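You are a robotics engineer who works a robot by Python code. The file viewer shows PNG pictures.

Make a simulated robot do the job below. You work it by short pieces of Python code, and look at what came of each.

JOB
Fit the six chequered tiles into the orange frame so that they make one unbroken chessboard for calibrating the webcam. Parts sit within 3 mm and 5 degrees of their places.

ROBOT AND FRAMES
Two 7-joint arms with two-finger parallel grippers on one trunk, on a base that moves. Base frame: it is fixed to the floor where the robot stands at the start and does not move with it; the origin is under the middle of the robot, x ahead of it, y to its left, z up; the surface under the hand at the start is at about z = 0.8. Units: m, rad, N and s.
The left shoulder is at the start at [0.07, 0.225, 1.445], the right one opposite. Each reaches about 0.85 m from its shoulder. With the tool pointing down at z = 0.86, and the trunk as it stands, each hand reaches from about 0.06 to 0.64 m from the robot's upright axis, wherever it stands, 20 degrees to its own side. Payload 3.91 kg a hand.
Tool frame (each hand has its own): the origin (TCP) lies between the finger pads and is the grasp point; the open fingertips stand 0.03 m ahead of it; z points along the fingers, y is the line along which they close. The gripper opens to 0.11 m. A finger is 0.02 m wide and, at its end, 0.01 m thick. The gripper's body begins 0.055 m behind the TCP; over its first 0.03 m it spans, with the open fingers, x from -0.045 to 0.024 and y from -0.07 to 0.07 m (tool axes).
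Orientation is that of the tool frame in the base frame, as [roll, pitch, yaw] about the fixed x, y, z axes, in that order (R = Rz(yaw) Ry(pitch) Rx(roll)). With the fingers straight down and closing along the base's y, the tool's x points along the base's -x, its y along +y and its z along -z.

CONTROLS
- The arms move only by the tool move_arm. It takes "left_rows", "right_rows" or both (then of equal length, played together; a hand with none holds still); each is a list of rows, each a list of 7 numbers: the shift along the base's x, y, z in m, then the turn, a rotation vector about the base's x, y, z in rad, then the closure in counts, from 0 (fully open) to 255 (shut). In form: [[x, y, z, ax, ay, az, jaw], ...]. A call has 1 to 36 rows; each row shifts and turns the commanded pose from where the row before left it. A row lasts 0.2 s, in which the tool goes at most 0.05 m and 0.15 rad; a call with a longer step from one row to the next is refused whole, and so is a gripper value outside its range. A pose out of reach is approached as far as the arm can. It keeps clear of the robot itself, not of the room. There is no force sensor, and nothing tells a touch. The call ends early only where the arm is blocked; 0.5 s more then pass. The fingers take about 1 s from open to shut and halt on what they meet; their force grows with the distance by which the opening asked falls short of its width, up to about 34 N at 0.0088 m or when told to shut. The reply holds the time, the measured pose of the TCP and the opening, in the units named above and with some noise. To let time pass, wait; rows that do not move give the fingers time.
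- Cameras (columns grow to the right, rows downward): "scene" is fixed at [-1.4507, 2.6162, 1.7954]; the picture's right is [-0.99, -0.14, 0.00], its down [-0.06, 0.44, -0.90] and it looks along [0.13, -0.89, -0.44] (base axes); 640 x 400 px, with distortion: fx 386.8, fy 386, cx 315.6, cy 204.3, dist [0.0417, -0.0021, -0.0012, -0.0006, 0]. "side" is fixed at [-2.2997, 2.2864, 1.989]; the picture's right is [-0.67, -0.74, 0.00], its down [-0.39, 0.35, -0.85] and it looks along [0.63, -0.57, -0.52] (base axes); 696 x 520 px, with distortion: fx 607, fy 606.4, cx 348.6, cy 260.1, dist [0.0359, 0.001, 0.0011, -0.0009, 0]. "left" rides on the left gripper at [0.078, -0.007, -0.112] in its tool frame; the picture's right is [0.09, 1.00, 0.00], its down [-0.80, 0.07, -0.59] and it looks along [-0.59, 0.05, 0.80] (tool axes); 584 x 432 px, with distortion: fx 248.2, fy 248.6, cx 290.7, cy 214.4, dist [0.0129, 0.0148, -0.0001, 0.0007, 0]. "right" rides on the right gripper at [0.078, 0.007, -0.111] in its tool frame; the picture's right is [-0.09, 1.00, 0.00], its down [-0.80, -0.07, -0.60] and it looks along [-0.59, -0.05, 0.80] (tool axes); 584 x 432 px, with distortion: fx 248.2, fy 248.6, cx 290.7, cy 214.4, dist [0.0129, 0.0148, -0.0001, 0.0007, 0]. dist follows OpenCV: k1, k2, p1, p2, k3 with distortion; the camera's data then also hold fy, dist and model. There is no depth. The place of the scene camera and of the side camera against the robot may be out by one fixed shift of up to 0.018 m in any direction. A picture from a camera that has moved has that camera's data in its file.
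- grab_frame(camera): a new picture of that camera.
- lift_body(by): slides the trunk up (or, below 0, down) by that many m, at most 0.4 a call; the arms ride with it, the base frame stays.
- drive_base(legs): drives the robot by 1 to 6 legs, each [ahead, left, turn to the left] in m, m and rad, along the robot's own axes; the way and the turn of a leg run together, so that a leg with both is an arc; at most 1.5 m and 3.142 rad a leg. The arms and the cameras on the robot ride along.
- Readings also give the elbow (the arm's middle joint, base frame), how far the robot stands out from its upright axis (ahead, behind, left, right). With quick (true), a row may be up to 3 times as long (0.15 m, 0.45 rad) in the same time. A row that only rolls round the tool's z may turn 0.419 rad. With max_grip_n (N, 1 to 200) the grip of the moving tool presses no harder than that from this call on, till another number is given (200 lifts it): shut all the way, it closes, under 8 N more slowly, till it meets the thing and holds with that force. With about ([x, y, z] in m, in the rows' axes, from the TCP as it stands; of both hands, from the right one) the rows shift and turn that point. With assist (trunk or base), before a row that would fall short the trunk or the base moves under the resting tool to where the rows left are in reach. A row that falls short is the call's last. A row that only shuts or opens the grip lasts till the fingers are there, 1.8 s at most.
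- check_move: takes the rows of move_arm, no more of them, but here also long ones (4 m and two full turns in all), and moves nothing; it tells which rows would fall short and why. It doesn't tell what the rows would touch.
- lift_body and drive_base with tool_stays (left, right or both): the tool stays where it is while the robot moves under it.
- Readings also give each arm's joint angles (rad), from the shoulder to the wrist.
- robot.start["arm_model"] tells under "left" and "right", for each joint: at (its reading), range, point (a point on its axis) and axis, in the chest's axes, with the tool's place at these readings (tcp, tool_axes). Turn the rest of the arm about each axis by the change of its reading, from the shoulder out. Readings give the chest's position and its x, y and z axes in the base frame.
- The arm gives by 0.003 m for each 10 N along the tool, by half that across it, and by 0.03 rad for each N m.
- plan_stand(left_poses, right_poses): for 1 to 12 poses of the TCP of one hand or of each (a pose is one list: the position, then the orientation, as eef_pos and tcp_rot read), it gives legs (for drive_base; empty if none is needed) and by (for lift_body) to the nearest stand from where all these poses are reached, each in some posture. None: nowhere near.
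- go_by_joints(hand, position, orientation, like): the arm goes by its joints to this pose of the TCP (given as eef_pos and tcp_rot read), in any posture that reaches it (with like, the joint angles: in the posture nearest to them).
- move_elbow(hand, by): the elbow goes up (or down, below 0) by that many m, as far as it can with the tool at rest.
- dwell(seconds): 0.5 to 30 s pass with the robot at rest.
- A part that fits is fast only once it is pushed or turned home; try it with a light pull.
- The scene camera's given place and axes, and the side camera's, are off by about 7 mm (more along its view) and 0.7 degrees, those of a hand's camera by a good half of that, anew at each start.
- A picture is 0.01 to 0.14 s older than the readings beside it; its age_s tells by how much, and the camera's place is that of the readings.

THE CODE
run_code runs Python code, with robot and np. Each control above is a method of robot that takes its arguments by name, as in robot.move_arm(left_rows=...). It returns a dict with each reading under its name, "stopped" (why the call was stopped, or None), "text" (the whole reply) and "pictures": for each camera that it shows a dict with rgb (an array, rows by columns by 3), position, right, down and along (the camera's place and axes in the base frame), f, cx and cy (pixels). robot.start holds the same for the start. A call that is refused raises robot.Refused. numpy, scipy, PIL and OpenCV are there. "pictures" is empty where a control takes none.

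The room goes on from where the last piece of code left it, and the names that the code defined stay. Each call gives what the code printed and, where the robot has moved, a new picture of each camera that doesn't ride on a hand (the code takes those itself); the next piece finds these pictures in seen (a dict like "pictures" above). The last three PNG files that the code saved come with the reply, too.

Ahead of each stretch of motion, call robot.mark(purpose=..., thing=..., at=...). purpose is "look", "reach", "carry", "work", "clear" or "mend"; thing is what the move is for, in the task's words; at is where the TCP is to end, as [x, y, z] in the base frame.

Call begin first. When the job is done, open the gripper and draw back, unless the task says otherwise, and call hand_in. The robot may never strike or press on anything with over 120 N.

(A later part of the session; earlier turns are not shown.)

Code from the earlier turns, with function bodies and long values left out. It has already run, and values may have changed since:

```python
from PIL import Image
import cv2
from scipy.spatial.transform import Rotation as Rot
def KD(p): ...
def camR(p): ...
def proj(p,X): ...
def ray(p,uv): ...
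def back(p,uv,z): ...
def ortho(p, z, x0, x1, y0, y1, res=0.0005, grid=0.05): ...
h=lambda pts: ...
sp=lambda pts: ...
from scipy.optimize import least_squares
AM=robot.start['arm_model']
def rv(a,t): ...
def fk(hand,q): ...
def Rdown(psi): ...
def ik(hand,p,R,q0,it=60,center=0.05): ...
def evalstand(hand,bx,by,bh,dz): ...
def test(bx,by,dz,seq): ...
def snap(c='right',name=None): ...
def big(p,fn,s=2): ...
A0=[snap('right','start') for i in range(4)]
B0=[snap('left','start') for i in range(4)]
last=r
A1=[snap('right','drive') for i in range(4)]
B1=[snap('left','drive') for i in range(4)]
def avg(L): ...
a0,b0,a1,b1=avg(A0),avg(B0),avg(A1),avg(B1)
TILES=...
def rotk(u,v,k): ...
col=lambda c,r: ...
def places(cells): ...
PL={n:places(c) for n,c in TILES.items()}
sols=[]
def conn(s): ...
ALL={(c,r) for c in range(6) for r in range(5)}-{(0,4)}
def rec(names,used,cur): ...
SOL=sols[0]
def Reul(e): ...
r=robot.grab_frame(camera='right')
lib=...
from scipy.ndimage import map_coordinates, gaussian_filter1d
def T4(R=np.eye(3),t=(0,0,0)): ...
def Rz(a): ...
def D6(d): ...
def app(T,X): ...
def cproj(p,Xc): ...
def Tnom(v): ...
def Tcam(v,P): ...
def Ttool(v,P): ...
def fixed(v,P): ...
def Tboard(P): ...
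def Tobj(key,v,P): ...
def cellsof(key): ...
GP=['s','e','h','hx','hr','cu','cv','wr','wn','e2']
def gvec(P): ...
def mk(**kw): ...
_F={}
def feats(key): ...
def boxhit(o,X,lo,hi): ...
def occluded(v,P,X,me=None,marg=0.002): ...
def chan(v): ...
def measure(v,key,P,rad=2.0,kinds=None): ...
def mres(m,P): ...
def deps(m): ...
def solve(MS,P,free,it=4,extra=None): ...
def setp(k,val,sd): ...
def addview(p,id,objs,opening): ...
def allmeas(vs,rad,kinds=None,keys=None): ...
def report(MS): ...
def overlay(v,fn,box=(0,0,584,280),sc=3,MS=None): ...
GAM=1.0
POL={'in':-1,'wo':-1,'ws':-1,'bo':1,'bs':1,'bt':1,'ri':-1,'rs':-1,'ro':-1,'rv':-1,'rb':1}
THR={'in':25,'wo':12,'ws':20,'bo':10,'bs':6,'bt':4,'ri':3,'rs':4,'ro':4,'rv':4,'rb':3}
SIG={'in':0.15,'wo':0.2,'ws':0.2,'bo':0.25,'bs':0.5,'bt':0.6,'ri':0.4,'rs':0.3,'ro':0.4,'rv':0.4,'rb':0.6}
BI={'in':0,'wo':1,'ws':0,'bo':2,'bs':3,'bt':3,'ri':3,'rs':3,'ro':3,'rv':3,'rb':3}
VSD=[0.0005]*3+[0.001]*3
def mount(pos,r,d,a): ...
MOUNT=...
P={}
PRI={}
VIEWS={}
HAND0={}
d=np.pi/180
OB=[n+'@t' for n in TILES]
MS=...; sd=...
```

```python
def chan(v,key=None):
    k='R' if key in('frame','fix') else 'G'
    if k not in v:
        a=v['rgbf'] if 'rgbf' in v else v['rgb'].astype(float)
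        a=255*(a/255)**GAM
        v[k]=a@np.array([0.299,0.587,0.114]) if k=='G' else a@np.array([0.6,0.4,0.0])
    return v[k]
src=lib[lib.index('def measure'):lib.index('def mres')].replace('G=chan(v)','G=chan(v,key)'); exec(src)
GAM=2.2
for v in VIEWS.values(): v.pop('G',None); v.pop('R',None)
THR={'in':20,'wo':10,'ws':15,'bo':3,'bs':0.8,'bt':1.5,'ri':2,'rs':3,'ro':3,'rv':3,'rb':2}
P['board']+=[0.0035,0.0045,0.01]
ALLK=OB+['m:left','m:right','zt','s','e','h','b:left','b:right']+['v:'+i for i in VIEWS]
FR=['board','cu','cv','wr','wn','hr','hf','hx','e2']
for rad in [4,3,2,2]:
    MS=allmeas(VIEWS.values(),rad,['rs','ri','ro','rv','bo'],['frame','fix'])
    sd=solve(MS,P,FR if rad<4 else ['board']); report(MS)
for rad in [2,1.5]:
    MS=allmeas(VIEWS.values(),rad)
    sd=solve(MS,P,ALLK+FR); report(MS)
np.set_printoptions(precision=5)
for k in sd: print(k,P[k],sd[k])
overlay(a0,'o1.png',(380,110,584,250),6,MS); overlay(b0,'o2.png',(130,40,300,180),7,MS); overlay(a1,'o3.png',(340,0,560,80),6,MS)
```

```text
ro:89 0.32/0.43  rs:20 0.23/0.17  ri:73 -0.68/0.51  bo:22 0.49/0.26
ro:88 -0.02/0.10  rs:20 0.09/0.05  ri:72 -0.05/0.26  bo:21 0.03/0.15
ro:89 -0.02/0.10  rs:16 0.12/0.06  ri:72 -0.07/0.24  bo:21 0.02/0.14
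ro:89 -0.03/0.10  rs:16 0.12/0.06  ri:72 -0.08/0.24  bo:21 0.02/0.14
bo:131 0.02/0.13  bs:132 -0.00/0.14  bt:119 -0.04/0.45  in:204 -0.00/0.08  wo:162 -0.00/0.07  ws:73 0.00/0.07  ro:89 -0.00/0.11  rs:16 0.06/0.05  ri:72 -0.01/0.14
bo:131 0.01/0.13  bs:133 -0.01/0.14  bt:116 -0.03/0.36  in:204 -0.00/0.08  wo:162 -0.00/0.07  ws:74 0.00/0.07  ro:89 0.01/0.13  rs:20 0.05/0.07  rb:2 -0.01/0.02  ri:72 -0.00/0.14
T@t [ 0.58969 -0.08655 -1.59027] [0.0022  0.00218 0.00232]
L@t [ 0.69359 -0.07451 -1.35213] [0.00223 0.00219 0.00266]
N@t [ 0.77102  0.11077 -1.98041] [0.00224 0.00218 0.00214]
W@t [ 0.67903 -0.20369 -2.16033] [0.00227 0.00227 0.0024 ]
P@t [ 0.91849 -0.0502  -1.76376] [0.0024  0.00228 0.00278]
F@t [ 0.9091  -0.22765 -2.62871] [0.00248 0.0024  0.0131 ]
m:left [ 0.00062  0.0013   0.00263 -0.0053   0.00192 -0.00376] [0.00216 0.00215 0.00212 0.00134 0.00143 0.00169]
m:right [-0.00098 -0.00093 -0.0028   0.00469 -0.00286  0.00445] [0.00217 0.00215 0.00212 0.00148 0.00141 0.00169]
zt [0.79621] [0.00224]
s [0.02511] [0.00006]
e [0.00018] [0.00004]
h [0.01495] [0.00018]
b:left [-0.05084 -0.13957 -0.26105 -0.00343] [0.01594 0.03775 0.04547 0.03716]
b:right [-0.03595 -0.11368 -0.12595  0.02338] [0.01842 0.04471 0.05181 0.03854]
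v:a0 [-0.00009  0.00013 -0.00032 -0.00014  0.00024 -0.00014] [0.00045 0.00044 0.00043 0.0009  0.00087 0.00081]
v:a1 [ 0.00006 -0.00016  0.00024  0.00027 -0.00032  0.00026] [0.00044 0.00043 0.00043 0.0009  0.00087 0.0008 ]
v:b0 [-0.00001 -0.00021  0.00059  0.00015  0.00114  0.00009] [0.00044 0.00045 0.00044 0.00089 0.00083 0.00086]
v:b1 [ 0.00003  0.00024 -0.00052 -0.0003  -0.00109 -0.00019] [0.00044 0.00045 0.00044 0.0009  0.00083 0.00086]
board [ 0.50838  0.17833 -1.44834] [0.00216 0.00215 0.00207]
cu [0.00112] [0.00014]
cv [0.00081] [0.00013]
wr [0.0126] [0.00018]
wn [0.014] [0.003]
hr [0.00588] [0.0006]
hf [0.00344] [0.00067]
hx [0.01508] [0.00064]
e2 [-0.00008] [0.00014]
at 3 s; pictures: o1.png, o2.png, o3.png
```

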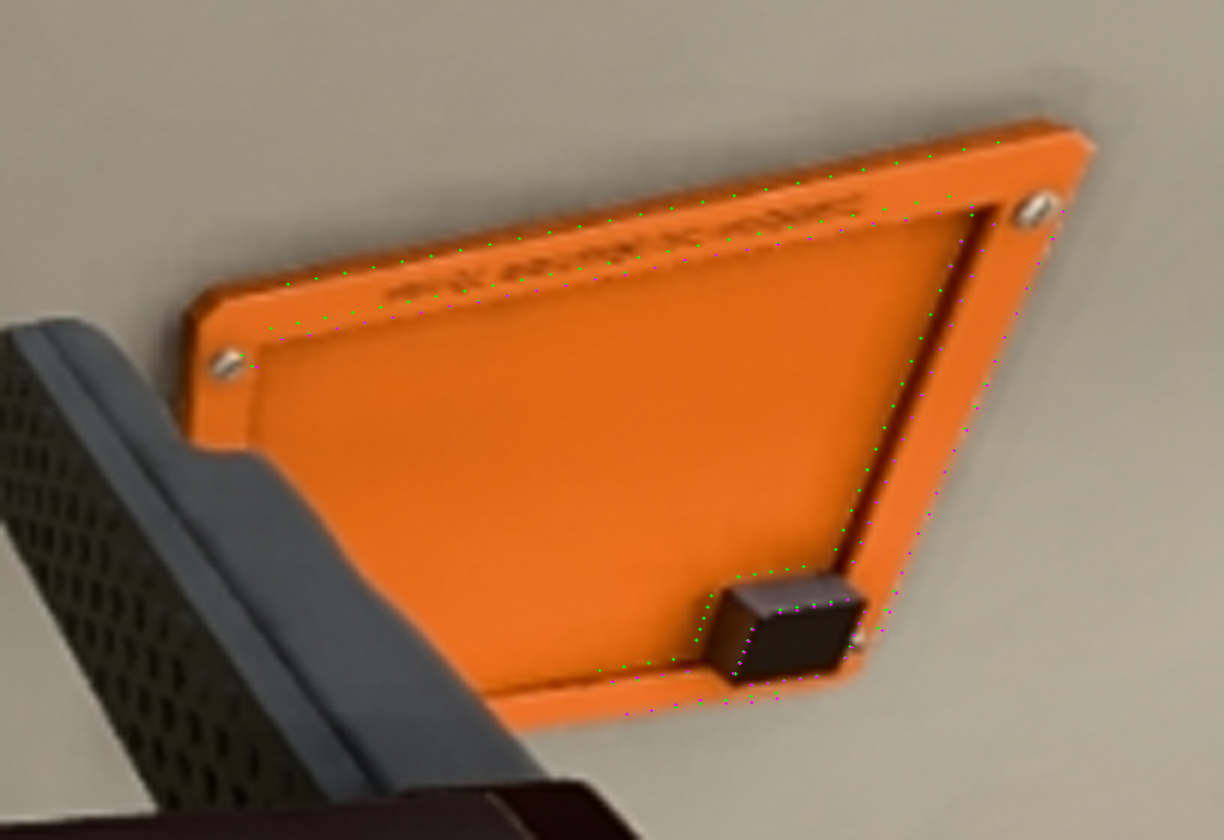

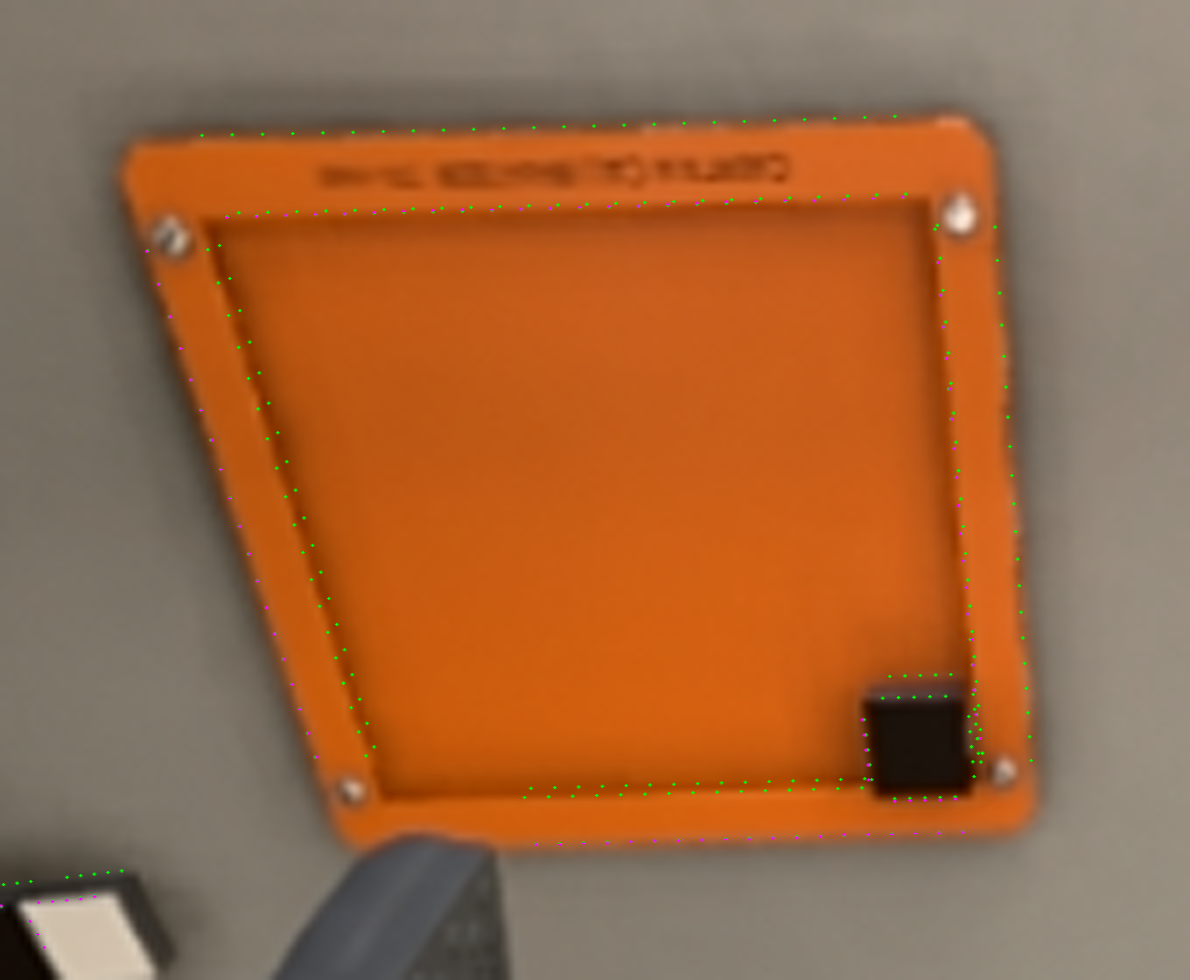

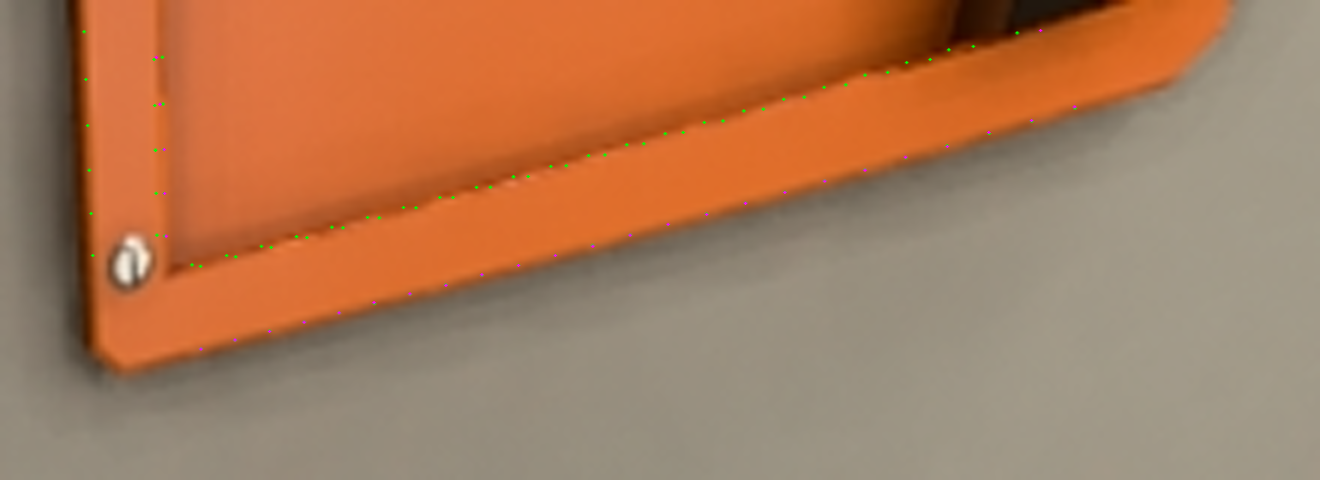

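```python
def toolpts(v,X): return cproj(v,app(np.linalg.inv(MOUNT[v['cam']]@D6(P['m:'+v['cam']])),np.array(X,float)))
def crop(v,box,sc,pts=None,gain=1.0,grid=True):
    x0,y0,x1,y1=box; im=cv2.resize(v['rgb'][y0:y1,x0:x1],None,fx=sc,fy=sc,interpolation=cv2.INTER_CUBIC); im=np.clip(im*gain,0,255).astype(np.uint8)
    if pts is not None:
        for q in pts: cv2.circle(im,(int((q[0]-x0+.5)*sc),int((q[1]-y0+.5)*sc)),2,(255,0,0),-1)
    if grid:
        for x in range((x0+9)//10*10,x1,10): cv2.putText(im,str(x),(int((x-x0+.5)*sc),12),0,0.4,(0,255,0),1); cv2.line(im,(int((x-x0+.5)*sc),0),(int((x-x0+.5)*sc),20),(0,255,0))
        for y in range((y0+9)//10*10,y1,10): cv2.putText(im,str(y),(0,int((y-y0+.5)*sc)),0,0.4,(0,255,0),1); cv2.line(im,(0,int((y-y0+.5)*sc)),(20,int((y-y0+.5)*sc)),(0,255,0))
    return im
X=[[x,s*(0.055+t),z] for s in(1,-1) for x in(0.01,-0.01) for t,z in[(0,0.03),(0.01,0.03),(0,0.02),(0,0.01),(0,0),(0,-0.01),(0,-0.02)]]
pts=toolpts(a0,X)
Image.fromarray(np.hstack([crop(a0,(150,170,225,260),9,pts,1.5),crop(a0,(368,155,443,245),9,pts,1.5)])).save('o1.png')
Image.fromarray(np.hstack([crop(a1,(150,170,225,260),9,None,1.5),crop(a1,(368,155,443,245),9,None,1.5)])).save('o2.png')
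```

```text
at 3 s; pictures: o1.png, o2.png
```

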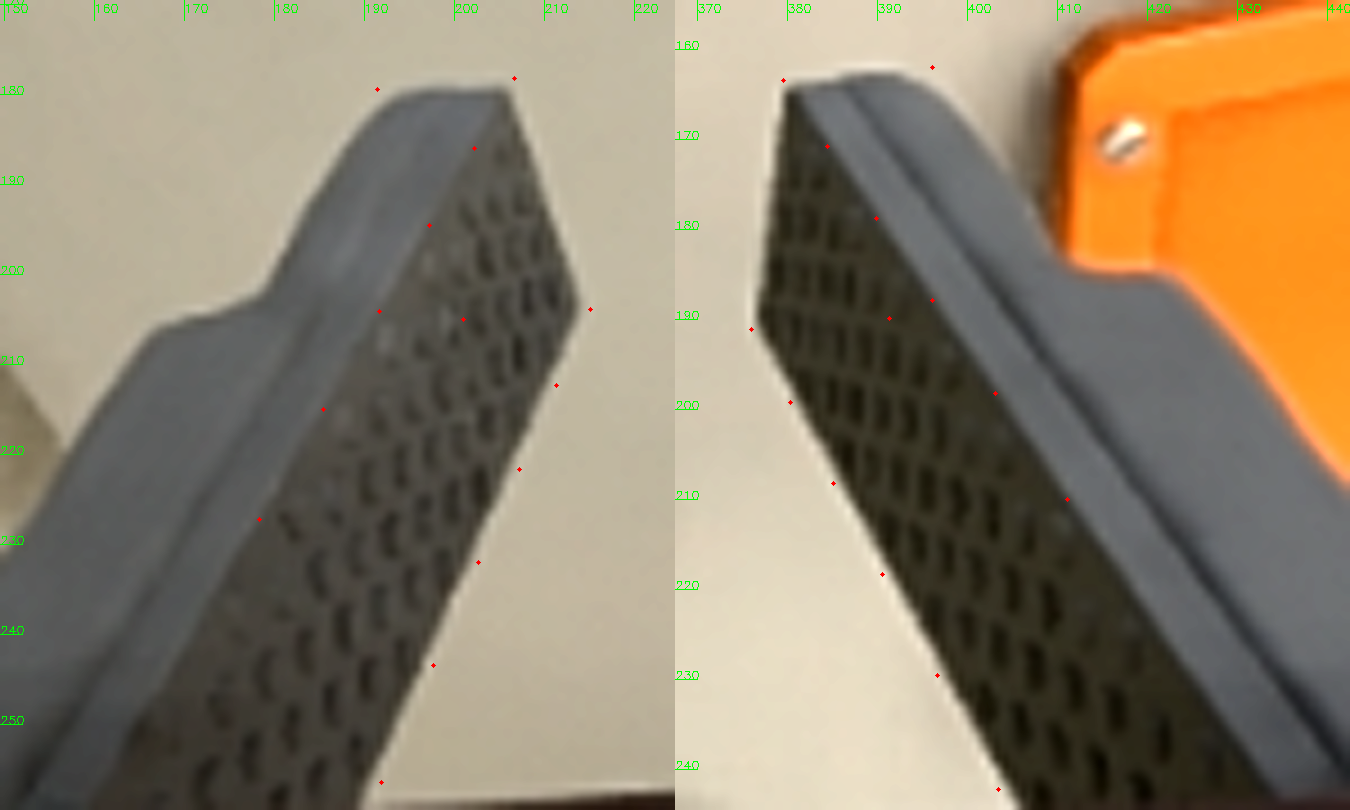

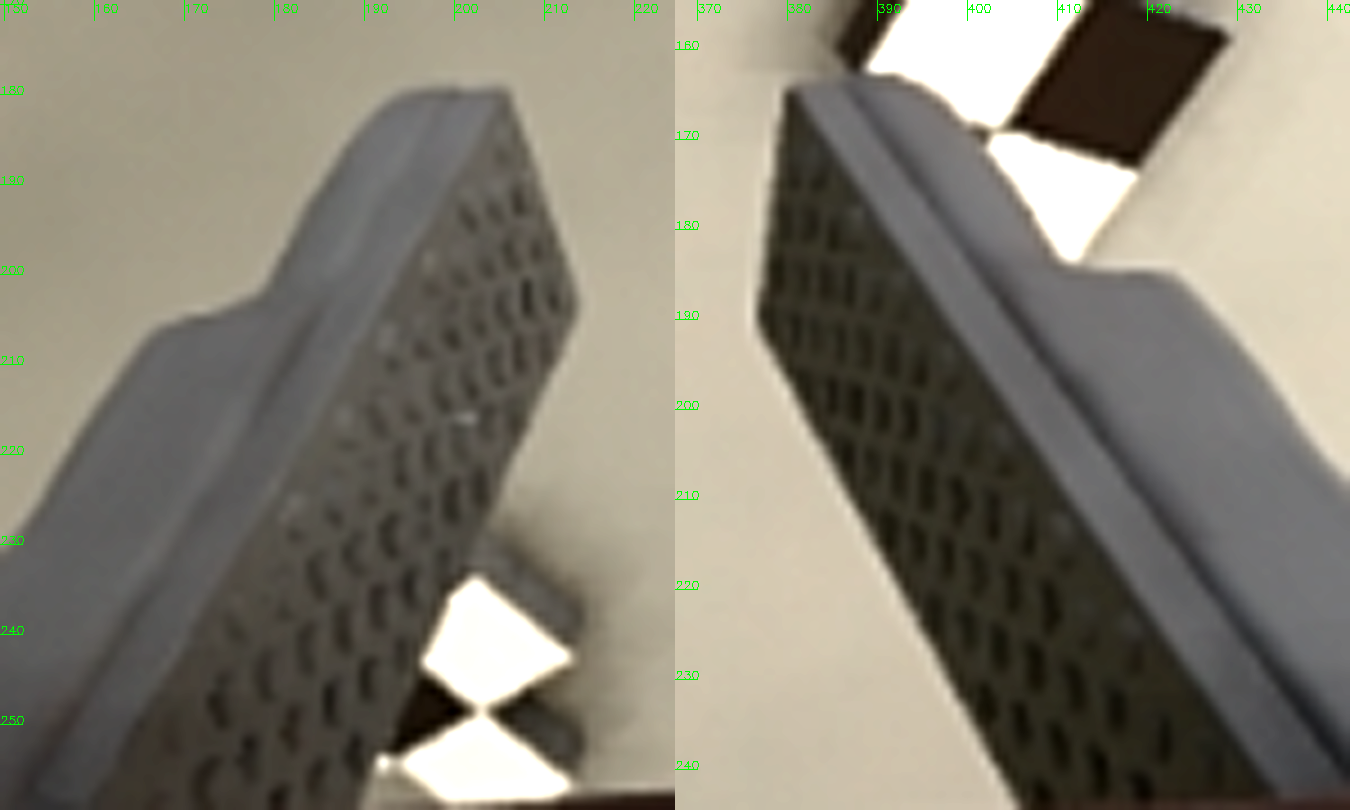

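```python
setp('pad',[0.009,0.03,0.055],[0.001,0.0004,0.0002])
TIP=np.array([(205.6,179.5),(213.8,203.2),(379.8,164.4),(376.6,189.8)])
def tipres(P):
    w,z,g=P['pad']; Ti=np.linalg.inv(MOUNT['right']@D6(P['m:right']))
    uv=cproj(a0,app(Ti,np.array([[w,-g,z],[-w,-g,z],[w,g,z],[-w,g,z],[-w,-g,-0.02],[-w,g,-0.02]])))
    r=list((uv[:4]-TIP).ravel()/0.3)
    for a,b,q in [(uv[1],uv[4],(189.5,258.9)),(uv[3],uv[5],(405.8,243.9))]:
        t=(b-a)/np.linalg.norm(b-a); e=np.array(q)-a; r.append((t[0]*e[1]-t[1]*e[0])/0.5)
    return np.array(r)
EX=[(tipres,{'pad','m:right'},False)]
PRI['s']=(np.array([0.025]),np.array([0.00002]))
for rad in [1.5]:
    MS=allmeas(VIEWS.values(),rad); sd=solve(MS,P,ALLK+FR+['pad'],extra=EX); report(MS)
for k in sd: print(k,P[k],sd[k])
print(tipres(P))
wrap=lambda a:(a+np.pi)%(2*np.pi)-np.pi
# grips in board cells: centre, closing axis, width in cells, place yaw relative to the board
GR={'F':((0.5,3),0,2),'T':((1,1),0,3),'N':((3,0.5),-90,2),'L':((5,1),-90,3),'P':((4,3.5),-90,2),'W':((3,2.5),-90,2)}
def griplocal(n):
    k,c,r=SOL[n][:3]; g,a,w=GR[n]; s=P['s'][0]
    return Rz(-k*np.pi/2)@np.array([(g[0]-c)*s,(g[1]-r)*s,0]), a*d+np.pi/2-k*np.pi/2
def pickpose(n,depth):
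    a=P[n+'@t']; gl,al=griplocal(n); p=np.array([a[0],a[1],P['zt'][0]+P['h'][0]])+Rz(a[2])@gl
    return p+[0,0,0.03-depth], wrap(a[2]+al)
def placepose(n,depth):
    g,a,w=GR[n]; s=P['s'][0]
    return app(Tboard(P),np.array([[g[0]*s,g[1]*s,P['h'][0]+0.03-depth]]))[0], wrap(P['board'][2]+np.pi/2+a*d)
for n in 'FTNLPW': print(n,pickpose(n,0.007)[0],round(pickpose(n,0.007)[1]/d),placepose(n,0.007)[0],round(placepose(n,0.007)[1]/d))
def test(dz,names,start=None):
    cur=np.array(last['right_eef_pos']); ps=0; rows=[]
    for n in names:
        for f in (pickpose,placepose):
            p,psi=f(n,0.007)
            for up in (0.04,0,0.04):
                q=p+[0,0,up-dz]; rows.append([*(q-cur),0,0,psi-ps,0]); cur=q; ps=psi
    print(dz,names,robot.check_move(right_rows=rows)['text'])
for dz in [0,-0.06,-0.09,-0.12]:
    test(dz,'FTN'); test(dz,'LPW')
```

```text
bo:130 0.01/0.13  bs:134 -0.02/0.15  bt:115 -0.04/0.35  in:204 -0.01/0.07  wo:162 0.00/0.07  ws:74 0.01/0.08  ro:89 -0.00/0.11  rs:18 0.05/0.07  ri:72 -0.01/0.13
T@t [ 0.58993 -0.08626 -1.59107] [0.00054 0.00043 0.00208]
L@t [ 0.69355 -0.07435 -1.35351] [0.00057 0.00046 0.00237]
N@t [ 0.771    0.11027 -1.98156] [0.00066 0.00057 0.00181]
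W@t [ 0.67888 -0.20306 -2.16124] [0.0006  0.00051 0.00209]
P@t [ 0.91774 -0.05041 -1.76512] [0.00077 0.00065 0.00253]
F@t [ 0.90808 -0.2272  -2.62975] [0.00087 0.00073 0.01305]
m:left [-0.00038  0.00116  0.004   -0.00516  0.00145 -0.0026 ] [0.00071 0.00087 0.00095 0.00131 0.00127 0.00139]
m:right [-0.00076 -0.00108 -0.00151  0.00466 -0.00298  0.00589] [0.00024 0.00035 0.00068 0.00144 0.00131 0.00114]
zt [0.79623] [0.00087]
s [0.02501] [0.00002]
e [0.00017] [0.00004]
h [0.01487] [0.00018]
b:left [-0.05333 -0.13322 -0.27251 -0.00651] [0.01588 0.03781 0.04584 0.03719]
b:right [-0.0381  -0.11083 -0.12873  0.02132] [0.01842 0.04471 0.05178 0.03869]
v:a0 [ 0.0002   0.00031 -0.00015 -0.00027  0.00042 -0.00047] [0.00042 0.00041 0.00042 0.00088 0.00085 0.00078]
v:a1 [-0.0002  -0.00034  0.00003  0.00059 -0.00056  0.00009] [0.00042 0.00041 0.00041 0.00088 0.00085 0.00077]
v:b0 [ 0.00013 -0.00005  0.00066 -0.00014  0.00153 -0.00002] [0.00042 0.00043 0.00043 0.00087 0.00081 0.00085]
v:b1 [-0.00014  0.00008 -0.00055 -0.      -0.00149 -0.00005] [0.00043 0.00044 0.00043 0.00087 0.00081 0.00086]
board [ 0.50922  0.17783 -1.4492 ] [0.00064 0.00055 0.0017 ]
cu [0.00118] [0.00014]
cv [0.00093] [0.00012]
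wr [0.01255] [0.00018]
wn [0.014] [0.003]
hr [0.00606] [0.00155]
hf [0.00336] [0.00154]
hx [0.01534] [0.00156]
e2 [-0.00001] [0.00014]
pad [0.00919 0.02996 0.05504] [0.00011 0.00039 0.00019]
[ 0.90897 -0.21453  0.01924 -0.02287  0.04798 -0.04056 -0.33247  0.82554 -1.32194  0.33659]
F [ 0.91898 -0.22108  0.8341 ] -61 [0.58521 0.17452 0.83746] 7
T [ 0.56492 -0.08575  0.8341 ] -91 [0.53708 0.15604 0.83746] 7
N [0.77599 0.12173 0.8341 ] -24 [0.53073 0.10487 0.83746] -83
L [ 0.68816 -0.04993  0.8341 ] 12 [0.54921 0.05673 0.83746] -83
P [ 0.91532 -0.06268  0.8341 ] -11 [0.60825 0.08914 0.83746] -83
W [ 0.68927 -0.21002  0.8341 ] 56 [0.58039 0.11094 0.83746] -83
0 FTN right hand would fall short: row 1, 2, 3, 4 (row 1: joint 4 at its end (1 is at the shoulder); short by 0.036 m and 0.122 rad; another posture of the arm reaches the last pose; with assist the robot looks for a place from which the rows are in reach)
0 LPW right hand would fall short: row 7, 8, 9 (row 7: the arm is stretched; short by 0.03 m and 0.105 rad; another posture of the arm reaches the last pose; with assist the robot looks for a place from which the rows are in reach)
-0.06 FTN right hand would fall short: row 2 (row 2: the arm is stretched; short by 0.041 m and 0.0 rad; another posture of the arm reaches the last pose; with assist the robot looks for a place from which the rows are in reach)
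-0.06 LPW right hand would fall short: row 8 (row 8: the arm is stretched; short by 0.022 m and 0.0 rad; another posture of the arm reaches the last pose; with assist the robot looks for a place from which the rows are in reach)
-0.09 FTN right hand would fall short: row 2, 13, 14, 15 (row 2: joint 4 at its end (1 is at the shoulder); short by 0.011 m and 0.0 rad; another posture of the arm reaches the last pose; with assist the robot looks for a place from which the rows are in reach)
-0.09 LPW every row is in reach
-0.12 FTN right hand would fall short: row 13, 14, 15 (row 13: the arm would meet the robot's body; short by 0.057 m and 0.122 rad; another posture of the arm reaches the last pose; with assist the robot looks for a place from which the rows are in reach)
-0.12 LPW right hand would fall short: row 1, 3, 13, 14, 15, 16 (row 1: the arm would meet the robot's body; short by 0.029 m and 0.192 rad; another posture of the arm reaches the last pose; with assist the robot looks for a place from which the rows are in reach)
at 3 s; pictures: scene, side
```

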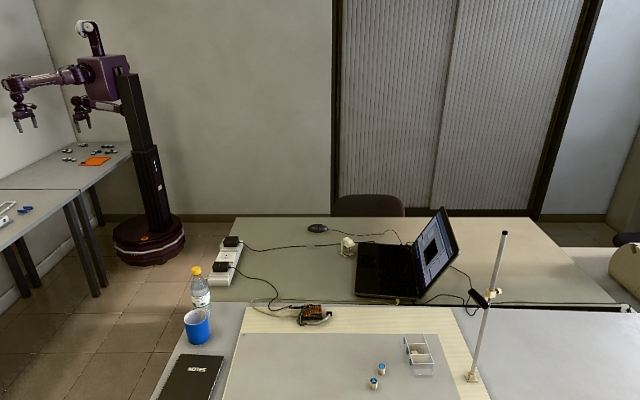

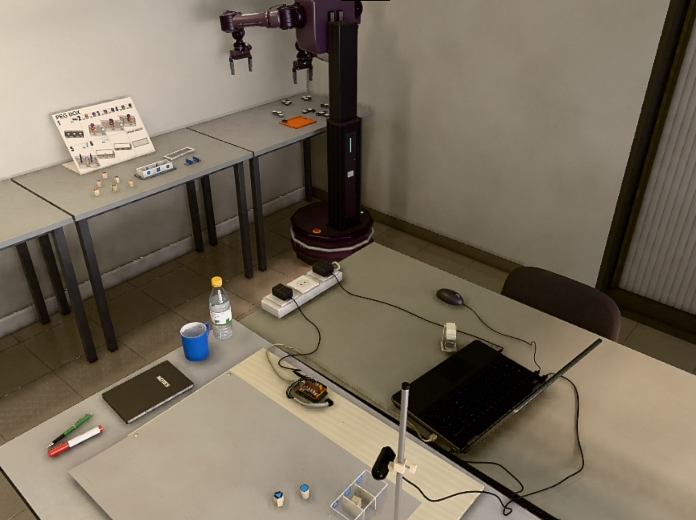

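```python
def ikq(hand,p,R,q0,fixj=None,val=None):
    rng=np.array(AM[hand]['range'])
    def f(q):
        Pp,Rr,pts,axs=fk(hand,q)
        r=np.r_[p-Pp,0.3*Rot.from_matrix(R@Rr.T).as_rotvec()]
        return np.r_[r,0.02*(q[fixj]-val)]
    s=least_squares(f,np.clip(q0,rng[:,0]+1e-3,rng[:,1]-1e-3),bounds=(rng[:,0],rng[:,1]))
    return s.x,np.linalg.norm(s.fun[:6]),fk(hand,s.x)[2]
ch=np.array(last['chest position'])
for dz in [-0.11,-0.14,-0.18]:
  for j2 in [0.35]:
    print('dz',dz,'j2',j2)
    for n in 'FTNLPW':
        for f in (pickpose,placepose):
            p,psi=f(n,0.007); c=ch+[0,0,dz]
            q,e,pts=ikq('right',p-c,Rdown(psi),[0.2,0.3,-0.3,1.4,-0.3,-1.6,0.5-psi],1,j2)
            print('  ',n,f.__name__[:5],'%.4f'%e,q.round(2),(pts[3]+c).round(2))
```

```text
dz -0.11 j2 0.35
   F pickp 0.0008 [ 1.    0.18  0.    0.12 -0.22 -1.12  1.1 ] [ 0.61 -0.17  1.2 ]
   F place 0.0005 [-0.    0.01 -0.92  1.61  0.13 -1.6   0.66] [ 0.36 -0.11  1.04]
   T pickp 0.0013 [-0.31  0.15 -0.46  1.91  1.47 -1.56  0.61] [ 0.27 -0.16  1.05]
   T place 0.0003 [-0.07  0.13 -1.02  1.75  0.23 -1.6   0.67] [ 0.34 -0.14  1.04]
   N pickp 0.0009 [ 0.99 -0.02 -1.36  0.77 -1.25 -0.54  2.62] [ 0.6  -0.09  1.17]
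   N place 0.0002 [-0.16  0.24 -0.96  1.87  0.36 -1.59  2.07] [ 0.31 -0.18  1.04]
   L pickp 0.0006 [-0.05  0.04 -0.36  1.65  0.69 -1.6  -0.55] [ 0.35 -0.12  1.04]
   L place 0.0002 [-0.24  0.26 -0.82  1.92  0.52 -1.57  1.78] [ 0.29 -0.18  1.05]
   P pickp 0.0008 [ 0.94  0.   -0.25  0.26 -0.51 -1.14  0.82] [ 0.6  -0.12  1.18]
   P place 0.0004 [-0.09  0.11 -0.77  1.74  0.4  -1.61  1.82] [ 0.33 -0.14  1.04]
   W pickp 0.0015 [ 0.1   0.03  0.49  1.47 -1.47 -1.59 -0.  ] [ 0.4  -0.14  1.04]
   W place 0.0003 [-0.1   0.13 -0.86  1.76  0.35 -1.6   1.97] [ 0.33 -0.14  1.04]
dz -0.14 j2 0.35
   F pickp 0.0002 [ 1.01  0.25 -0.15  0.21 -0.66 -1.14  1.54] [ 0.6  -0.19  1.17]
   F place 0.0005 [ 0.05  0.02 -1.01  1.67  0.44 -1.69  0.45] [ 0.37 -0.11  1.01]
   T pickp 0.0000 [-0.29  0.35 -0.58  2.03  1.35 -1.69  0.9 ] [ 0.28 -0.21  1.03]
   T place 0.0003 [-0.    0.15 -1.12  1.81  0.52 -1.7   0.49] [ 0.35 -0.15  1.01]
   N pickp 0.0008 [ 1.08  0.02 -1.46  0.89 -1.31 -0.43  2.77] [ 0.61 -0.1   1.17]
   N place 0.0001 [-0.04  0.28 -1.13  1.93  0.76 -1.7   1.84] [ 0.34 -0.18  1.01]
   L pickp 0.0004 [ 0.16  0.21 -0.67  1.6   1.47 -1.84 -1.02] [ 0.41 -0.17  1.02]
   L place 0.0000 [ 0.15  0.35 -1.28  1.89  1.47 -1.82  1.27] [ 0.39 -0.2   1.02]
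   P pickp 0.0005 [ 0.97  0.05 -0.32  0.33 -0.8  -1.16  1.1 ] [ 0.6  -0.13  1.15]
   P place 0.0004 [ 0.24  0.17 -1.18  1.66  1.47 -1.86  1.15] [ 0.42 -0.15  1.02]
   W pickp 0.0003 [ 0.07  0.25 -0.2   1.57  1.47 -1.83 -2.26] [ 0.39 -0.19  1.02]
   W place 0.0003 [ 0.03  0.17 -1.05  1.8   0.85 -1.72  1.65] [ 0.37 -0.15  1.01]
dz -0.18 j2 0.35
   F pickp 0.0001 [ 1.06  0.29 -0.24  0.26 -0.97 -1.14  1.84] [ 0.61 -0.2   1.14]
   F place 0.0004 [ 0.21  0.05 -1.19  1.72  0.86 -1.86  0.22] [ 0.42 -0.12  0.97]
   T pickp 0.0000 [-0.41  0.35 -0.43  2.21  0.79 -1.74  1.34] [ 0.25 -0.21  1.  ]
   T place 0.0003 [ 0.16  0.17 -1.28  1.88  0.81 -1.85  0.37] [ 0.4  -0.15  0.97]
   N pickp 0.0006 [ 0.36 -0.18 -0.55  1.3   0.29 -1.7   0.69] [ 0.46 -0.05  1.  ]
   N place 0.0000 [ 0.19  0.33 -1.34  2.    1.04 -1.87  1.77] [ 0.4  -0.2   0.98]
   L pickp 0.0000 [ 0.23  0.35 -0.78  1.73  1.38 -1.99 -0.82] [ 0.43 -0.21  0.99]
   L place 0.0000 [-0.13  0.35 -0.91  2.11  0.53 -1.78  1.88] [ 0.32 -0.21  0.98]
   P pickp 0.0004 [ 1.04  0.08 -0.4   0.36 -1.08 -1.13  1.38] [ 0.61 -0.14  1.13]
   P place 0.0001 [ 0.37  0.26 -1.29  1.79  1.4  -2.01  1.34] [ 0.46 -0.18  0.99]
   W pickp 0.0000 [ 0.03  0.35 -0.22  1.74  1.25 -1.94 -1.99] [ 0.37 -0.22  0.98]
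   W place 0.0002 [ 0.39  0.24 -1.4   1.82  1.4  -2.    1.46] [ 0.46 -0.17  0.99]
at 3 s; pictures: none, as the robot has not moved
```

```python
def pose6(p,psi): return [*map(float,p),*map(float,Rot.from_matrix(Rdown(psi)).as_euler('xyz'))]
poses=[pose6(*f(n,0.007)) for n in 'FTNLPW' for f in (pickpose,placepose)]
print(robot.plan_stand(right_poses=poses)['text'])
def test2(dx,dy,dh,dz,names):
    b=np.array([0.2793,0.103,0]); cur=np.array(last['right_eef_pos']); ps=0; rows=[]
    for n in names:
        for f in (pickpose,placepose):
            p,psi=f(n,0.007); psi=psi-dh
            for up in (0.04,0,0.04):
                q=b+Rz(-dh)@(p+[0,0,up]-b-[dx,dy,dz]); rows.append([*(q-cur),0,0,psi-ps,0]); cur=q; ps=psi
    print(dx,dy,dh,dz,names,robot.check_move(right_rows=rows)['text'][:150])
for c in [(0,0,0.26,-0.08),(0,0,0.35,-0.06),(0,0,0.35,-0.1),(0,0.0,0.45,-0.06)]:
    test2(*c,'FTN'); test2(*c,'LPW')
```

```text
legs: [[0.15, -0.075, 0.0]]
by: -0.1
0 0 0.26 -0.08 FTN every row is in reach
0 0 0.26 -0.08 LPW right hand would fall short: row 13 (row 13: the arm would meet the robot's body; short by 0.107 m and 0.838 rad; another posture of the arm reaches t
0 0 0.35 -0.06 FTN right hand would fall short: row 7 (row 7: the arm would meet the robot's body; short by 0.027 m and 0.175 rad; another posture of the arm reaches the
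0 0 0.35 -0.06 LPW right hand would fall short: row 13 (row 13: the arm would meet the robot's body; short by 0.134 m and 1.047 rad; another posture of the arm reaches t
0 0 0.35 -0.1 FTN right hand would fall short: row 7, 8, 9 (row 7: the arm would meet the robot's body; short by 0.019 m and 0.122 rad; another posture of the arm reach
0 0 0.35 -0.1 LPW right hand would fall short: row 13 (row 13: the arm would meet the robot's body; short by 0.161 m and 1.274 rad; another posture of the arm reaches t
0 0.0 0.45 -0.06 FTN right hand would fall short: row 7 (row 7: the arm would meet the robot's body; short by 0.053 m and 0.349 rad; another posture of the arm reaches the
0 0.0 0.45 -0.06 LPW right hand would fall short: row 13, 16, 17, 18 (row 13: the arm would meet the robot's body; short by 0.186 m and 1.466 rad; another posture of the a
at 3 s; pictures: scene, side
```

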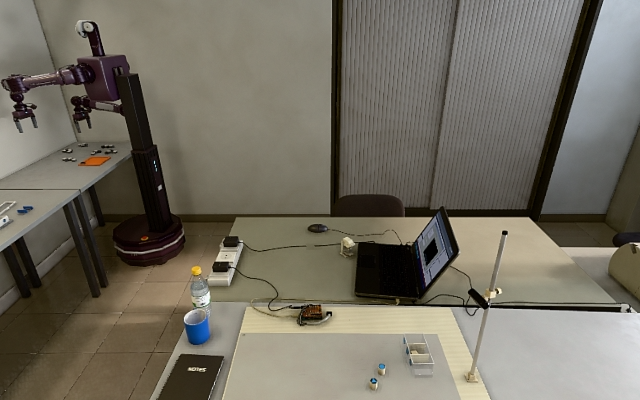

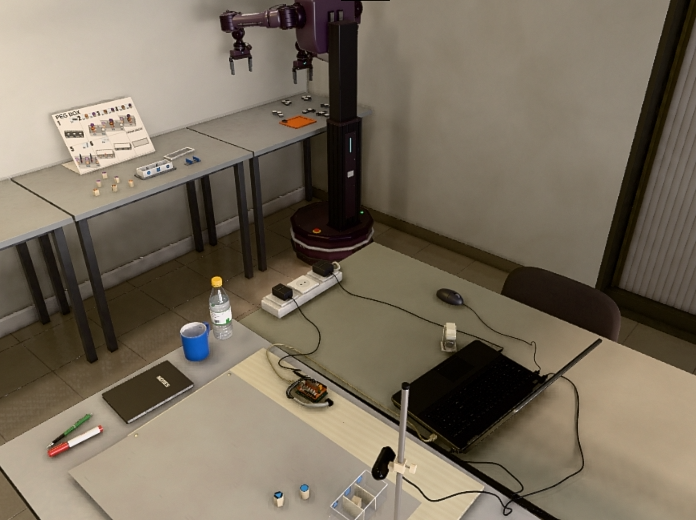

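```python
import time,re
def test2(dx,dy,dh,dz,names,ups=(0.035,0,0.035)):
    b=np.array([0.2793,0.103,0]); cur=np.array(last['right_eef_pos']); ps=0; rows=[]
    for n in names:
        for f in (pickpose,placepose):
            p,psi=f(n,0.007); psi=psi-dh
            for up in ups:
                q=b+Rz(-dh)@(p+[0,0,up]-b-[dx,dy,dz]); rows.append([*(q-cur),0,0,psi-ps,0]); cur=q; ps=psi
    t=robot.check_move(right_rows=rows)['text']
    return 'OK' if t.startswith('every') else t[29:100]
t0=time.time()
for c in [(0.04,0,0,-0.06),(0.06,0,0,-0.04),(0.05,-0.04,0,-0.05),(0.03,0,0.13,-0.06),(0.02,-0.04,0.13,-0.07),(0.03,-0.04,0.2,-0.05),(0,-0.05,0.26,-0.06),(0,0,0.15,-0.09),(0,-0.03,0.2,-0.08),(0.05,-0.03,0.1,-0.03)]:
    print(c,test2(*c,'FTN'),'|',test2(*c,'LPW'))
    if time.time()-t0>100: break
print(time.time()-t0)
```

```text
(0.04, 0, 0, -0.06) OK | OK
(0.06, 0, 0, -0.04) OK | OK
(0.05, -0.04, 0, -0.05) row 13 (row 13: the arm would meet the robot's body; short by 0.041 m a | OK
(0.03, 0, 0.13, -0.06) OK | OK
(0.02, -0.04, 0.13, -0.07) OK | OK
(0.03, -0.04, 0.2, -0.05) OK | OK
(0, -0.05, 0.26, -0.06) OK | OK
(0, 0, 0.15, -0.09) OK | OK
(0, -0.03, 0.2, -0.08) OK | OK
(0.05, -0.03, 0.1, -0.03) OK | OK
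7.103107929229736
at 3 s; pictures: scene, side
```

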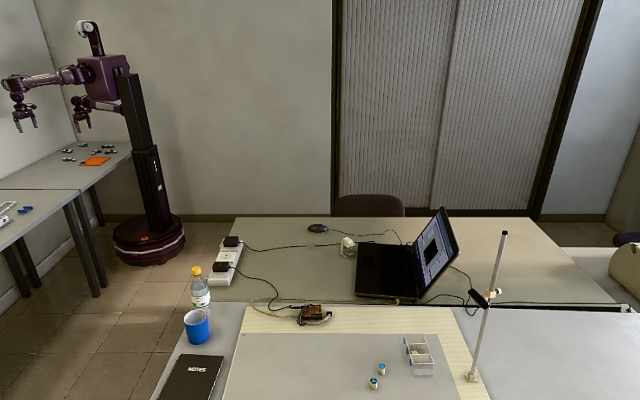

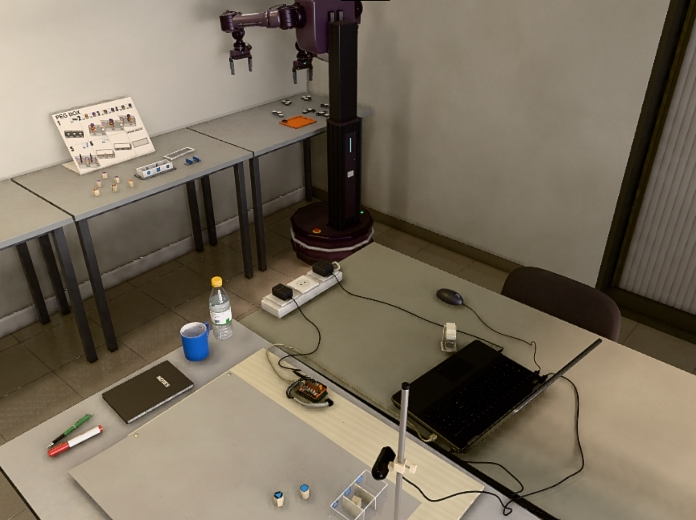

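```python
print(test2(0.04,-0.02,0.13,-0.06,'FTN'),test2(0.04,-0.02,0.13,-0.06,'LPW'))
C=seen['scene']; im=cv2.resize(C['rgb'][60:280,60:220],None,fx=5,fy=5,interpolation=cv2.INTER_CUBIC); im=np.clip(im*1.6,0,255).astype(np.uint8)
for x,c in [(0.18,(0,255,0)),(0.23,(255,255,0)),(0.28,(255,0,0)),(0.33,(0,255,255)),(0.40,(255,255,255))]:
    for z in np.arange(0.3,1.3,0.1):
        q=proj(C,[x,0.17,z])[0]; cv2.circle(im,(int((q[0]-60+.5)*5),int((q[1]-60+.5)*5)),3 if abs(z-0.8)>0.01 else 6,c,-1)
q=proj(C,[0.40,0.103,0.8])[0]
Image.fromarray(im).save('o1.png')
```

```text
OK OK
at 3 s; pictures: scene, side, o1.png
```

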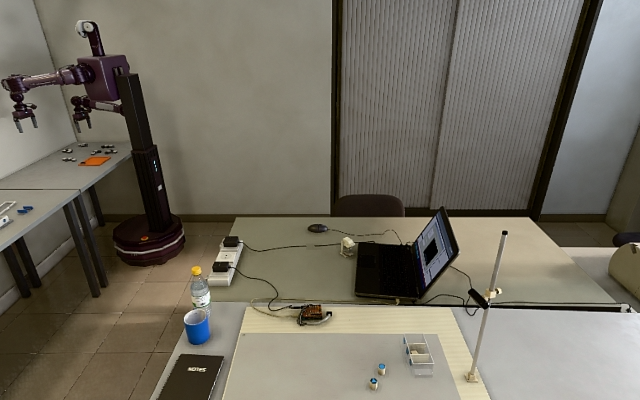

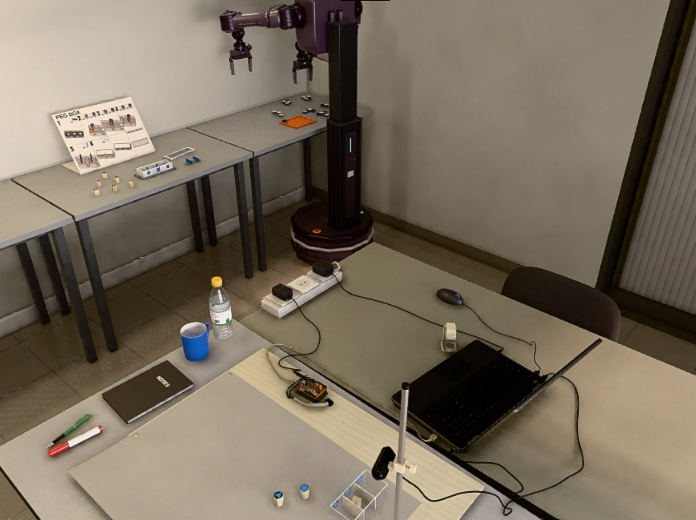

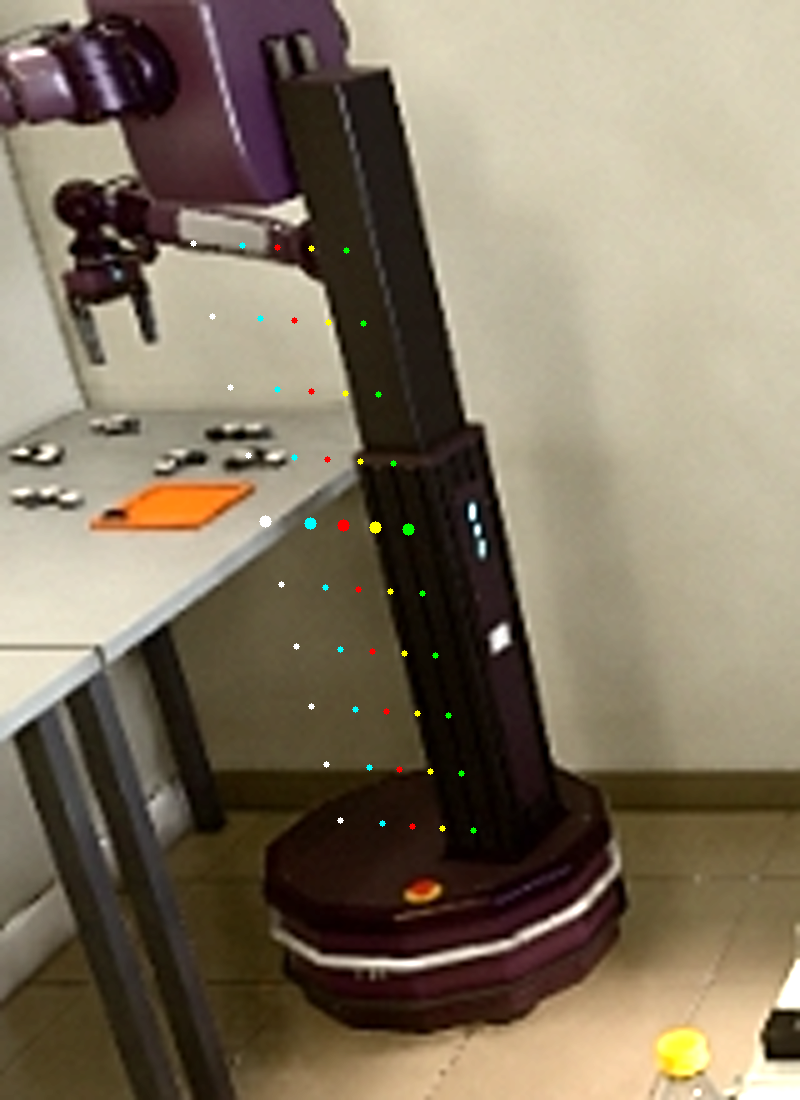

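```python
def view(id,objs,n=6,cam='right',opening=None):
    L=[robot.grab_frame(camera=cam)['pictures'][cam] for i in range(n)]
    p=dict(L[-1]); p['cam']=cam; p['rgbf']=np.mean([q['rgb'] for q in L],0); p['rgb']=p['rgbf'].round().astype(np.uint8)
    sp=np.ptp([q['position'] for q in L],axis=0)
    if sp.max()>0: print('pose spread',sp)
    p['read']={k:v for k,v in last.items() if k not in('pictures','text')}
    return addview(p,id,objs,last[cam+'_opening'] if opening is None else opening)
robot.mark(purpose='reach',thing='F-shaped tile',at=[float(x) for x in pickpose('F',0.007)[0]])
last=robot.drive_base(legs=[[0.039,-0.0225,0.125]]); print(last['stopped'])
v=view('a2',OB+['frame','fix'])
last=robot.lift_body(by=-0.06); print(last['text'])
v=view('a3',OB+['frame','fix'])
def keysfree(): return [k for k in P if k not in FROZEN]
FROZEN=set()
for rad in [3,1.5]:
    MS=allmeas(VIEWS.values(),rad,['in','wo','ws'] if rad>2 else None); sd=solve(MS,P,keysfree() if rad<2 else ['v:a2','v:a3'],extra=EX); report(MS)
for k in sd: print(k,P[k],sd[k])
overlay(v,'o1.png',(0,0,584,280),2,MS)
```

```text
None
time: 5.5
left_eef_pos: [0.8035, 0.385, 1.0565]
left_tcp_rot: [-3.139, -0.002, -3.009]
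left_opening: 0.1098
left_joint angles: [1.44, 0.754, -1.578, 1.503, -1.464, -0.089, 2.314]
left_elbow: [0.5639, 0.5394, 1.353]
right_eef_pos: [0.755, 0.0041, 0.9598]
right_tcp_rot: [-3.141, -0.002, -3.01]
right_opening: 0.1101
right_joint angles: [-0.054, -0.119, -0.066, 1.848, -0.496, -1.831, 0.543]
right_elbow: [0.4149, -0.0942, 1.0844]
trunk travel left (down, up): [-0.88, 0.06]
robot x, y, heading: [0.3193, 0.0875, 0.135]
stands out: [0.581, 0.265, 0.485, 0.285]
chest position: [0.323, 0.0863, 1.3855]
chest axes: [[0.9912, 0.1321, -0.0038], [-0.1321, 0.9912, -0.0009], [0.0037, 0.0014, 1.0]]
in:368 -0.01/0.08  wo:321 0.00/0.07  ws:127 -0.01/0.09
bo:215 -0.00/0.15  bs:196 0.00/0.14  bt:162 -0.05/0.39  in:369 -0.00/0.07  wo:320 0.00/0.07  ws:128 0.00/0.06  ro:89 -0.01/0.13  rs:20 0.03/0.08  rb:1 -0.03/0.00  ri:72 0.01/0.14
s [0.02501] [0.00002]
e [0.00021] [0.00003]
e2 [0.00001] [0.00014]
h [0.01477] [0.00015]
hx [0.01506] [0.0008]
hr [0.00584] [0.00078]
hf [0.00346] [0.00081]
cu [0.0011] [0.00013]
cv [0.00083] [0.00011]
wr [0.01263] [0.00017]
wn [0.014] [0.003]
zt [0.79659] [0.00077]
m:left [-0.00069  0.00126  0.00405 -0.00518  0.00121 -0.0021 ] [0.00059 0.00078 0.00088 0.00122 0.00116 0.00127]
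b:left [-0.04881 -0.11901 -0.28566 -0.02064] [0.01524 0.03206 0.04154 0.03585]
m:right [-0.00071 -0.00104 -0.0015   0.00491 -0.00325  0.00574] [0.00018 0.0003  0.00068 0.00088 0.00095 0.00103]
b:right [-0.0297  -0.11138 -0.16307  0.01174] [0.0109  0.02904 0.03429 0.03425]
T@t [ 0.58992 -0.08628 -1.59148] [0.00043 0.00032 0.00198]
L@t [ 0.69349 -0.07446 -1.35357] [0.00044 0.0003  0.00146]
N@t [ 0.77091  0.11003 -1.98255] [0.00048 0.00036 0.00147]
W@t [ 0.67874 -0.20301 -2.16175] [0.00048 0.00036 0.00163]
P@t [ 0.9174  -0.05061 -1.76601] [0.00054 0.00041 0.0018 ]
F@t [ 0.90792 -0.22729 -2.62434] [0.00059 0.00048 0.00222]
board [ 0.50927  0.17771 -1.44966] [0.00049 0.00043 0.00159]
v:a0 [ 0.00024  0.0004  -0.00015 -0.00056  0.0005  -0.0001 ] [0.0004  0.00038 0.00038 0.00082 0.00081 0.00071]
v:a1 [-0.00037 -0.00033  0.00001  0.0005  -0.00042  0.00063] [0.00029 0.00029 0.00027 0.00064 0.00063 0.00055]
v:b0 [ 0.00019 -0.00002  0.00067 -0.00014  0.00169 -0.00021] [0.00041 0.00043 0.00042 0.00085 0.0008  0.00081]
v:b1 [-0.00021  0.00005 -0.00056 -0.      -0.00165  0.00016] [0.00041 0.00043 0.00042 0.00086 0.0008  0.00081]
pad [0.00919 0.02996 0.05503] [0.00011 0.00039 0.00019]
v:a2 [-0.00043  0.00002  0.00055  0.00055 -0.00213 -0.00034] [0.0003  0.00029 0.00028 0.00062 0.00061 0.00054]
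v:a3 [ 0.00057 -0.0001  -0.00052 -0.00016  0.00191 -0.00062] [0.0003  0.00028 0.00028 0.0006  0.0006  0.00053]
at 5 s; pictures: scene, side, o1.png
```

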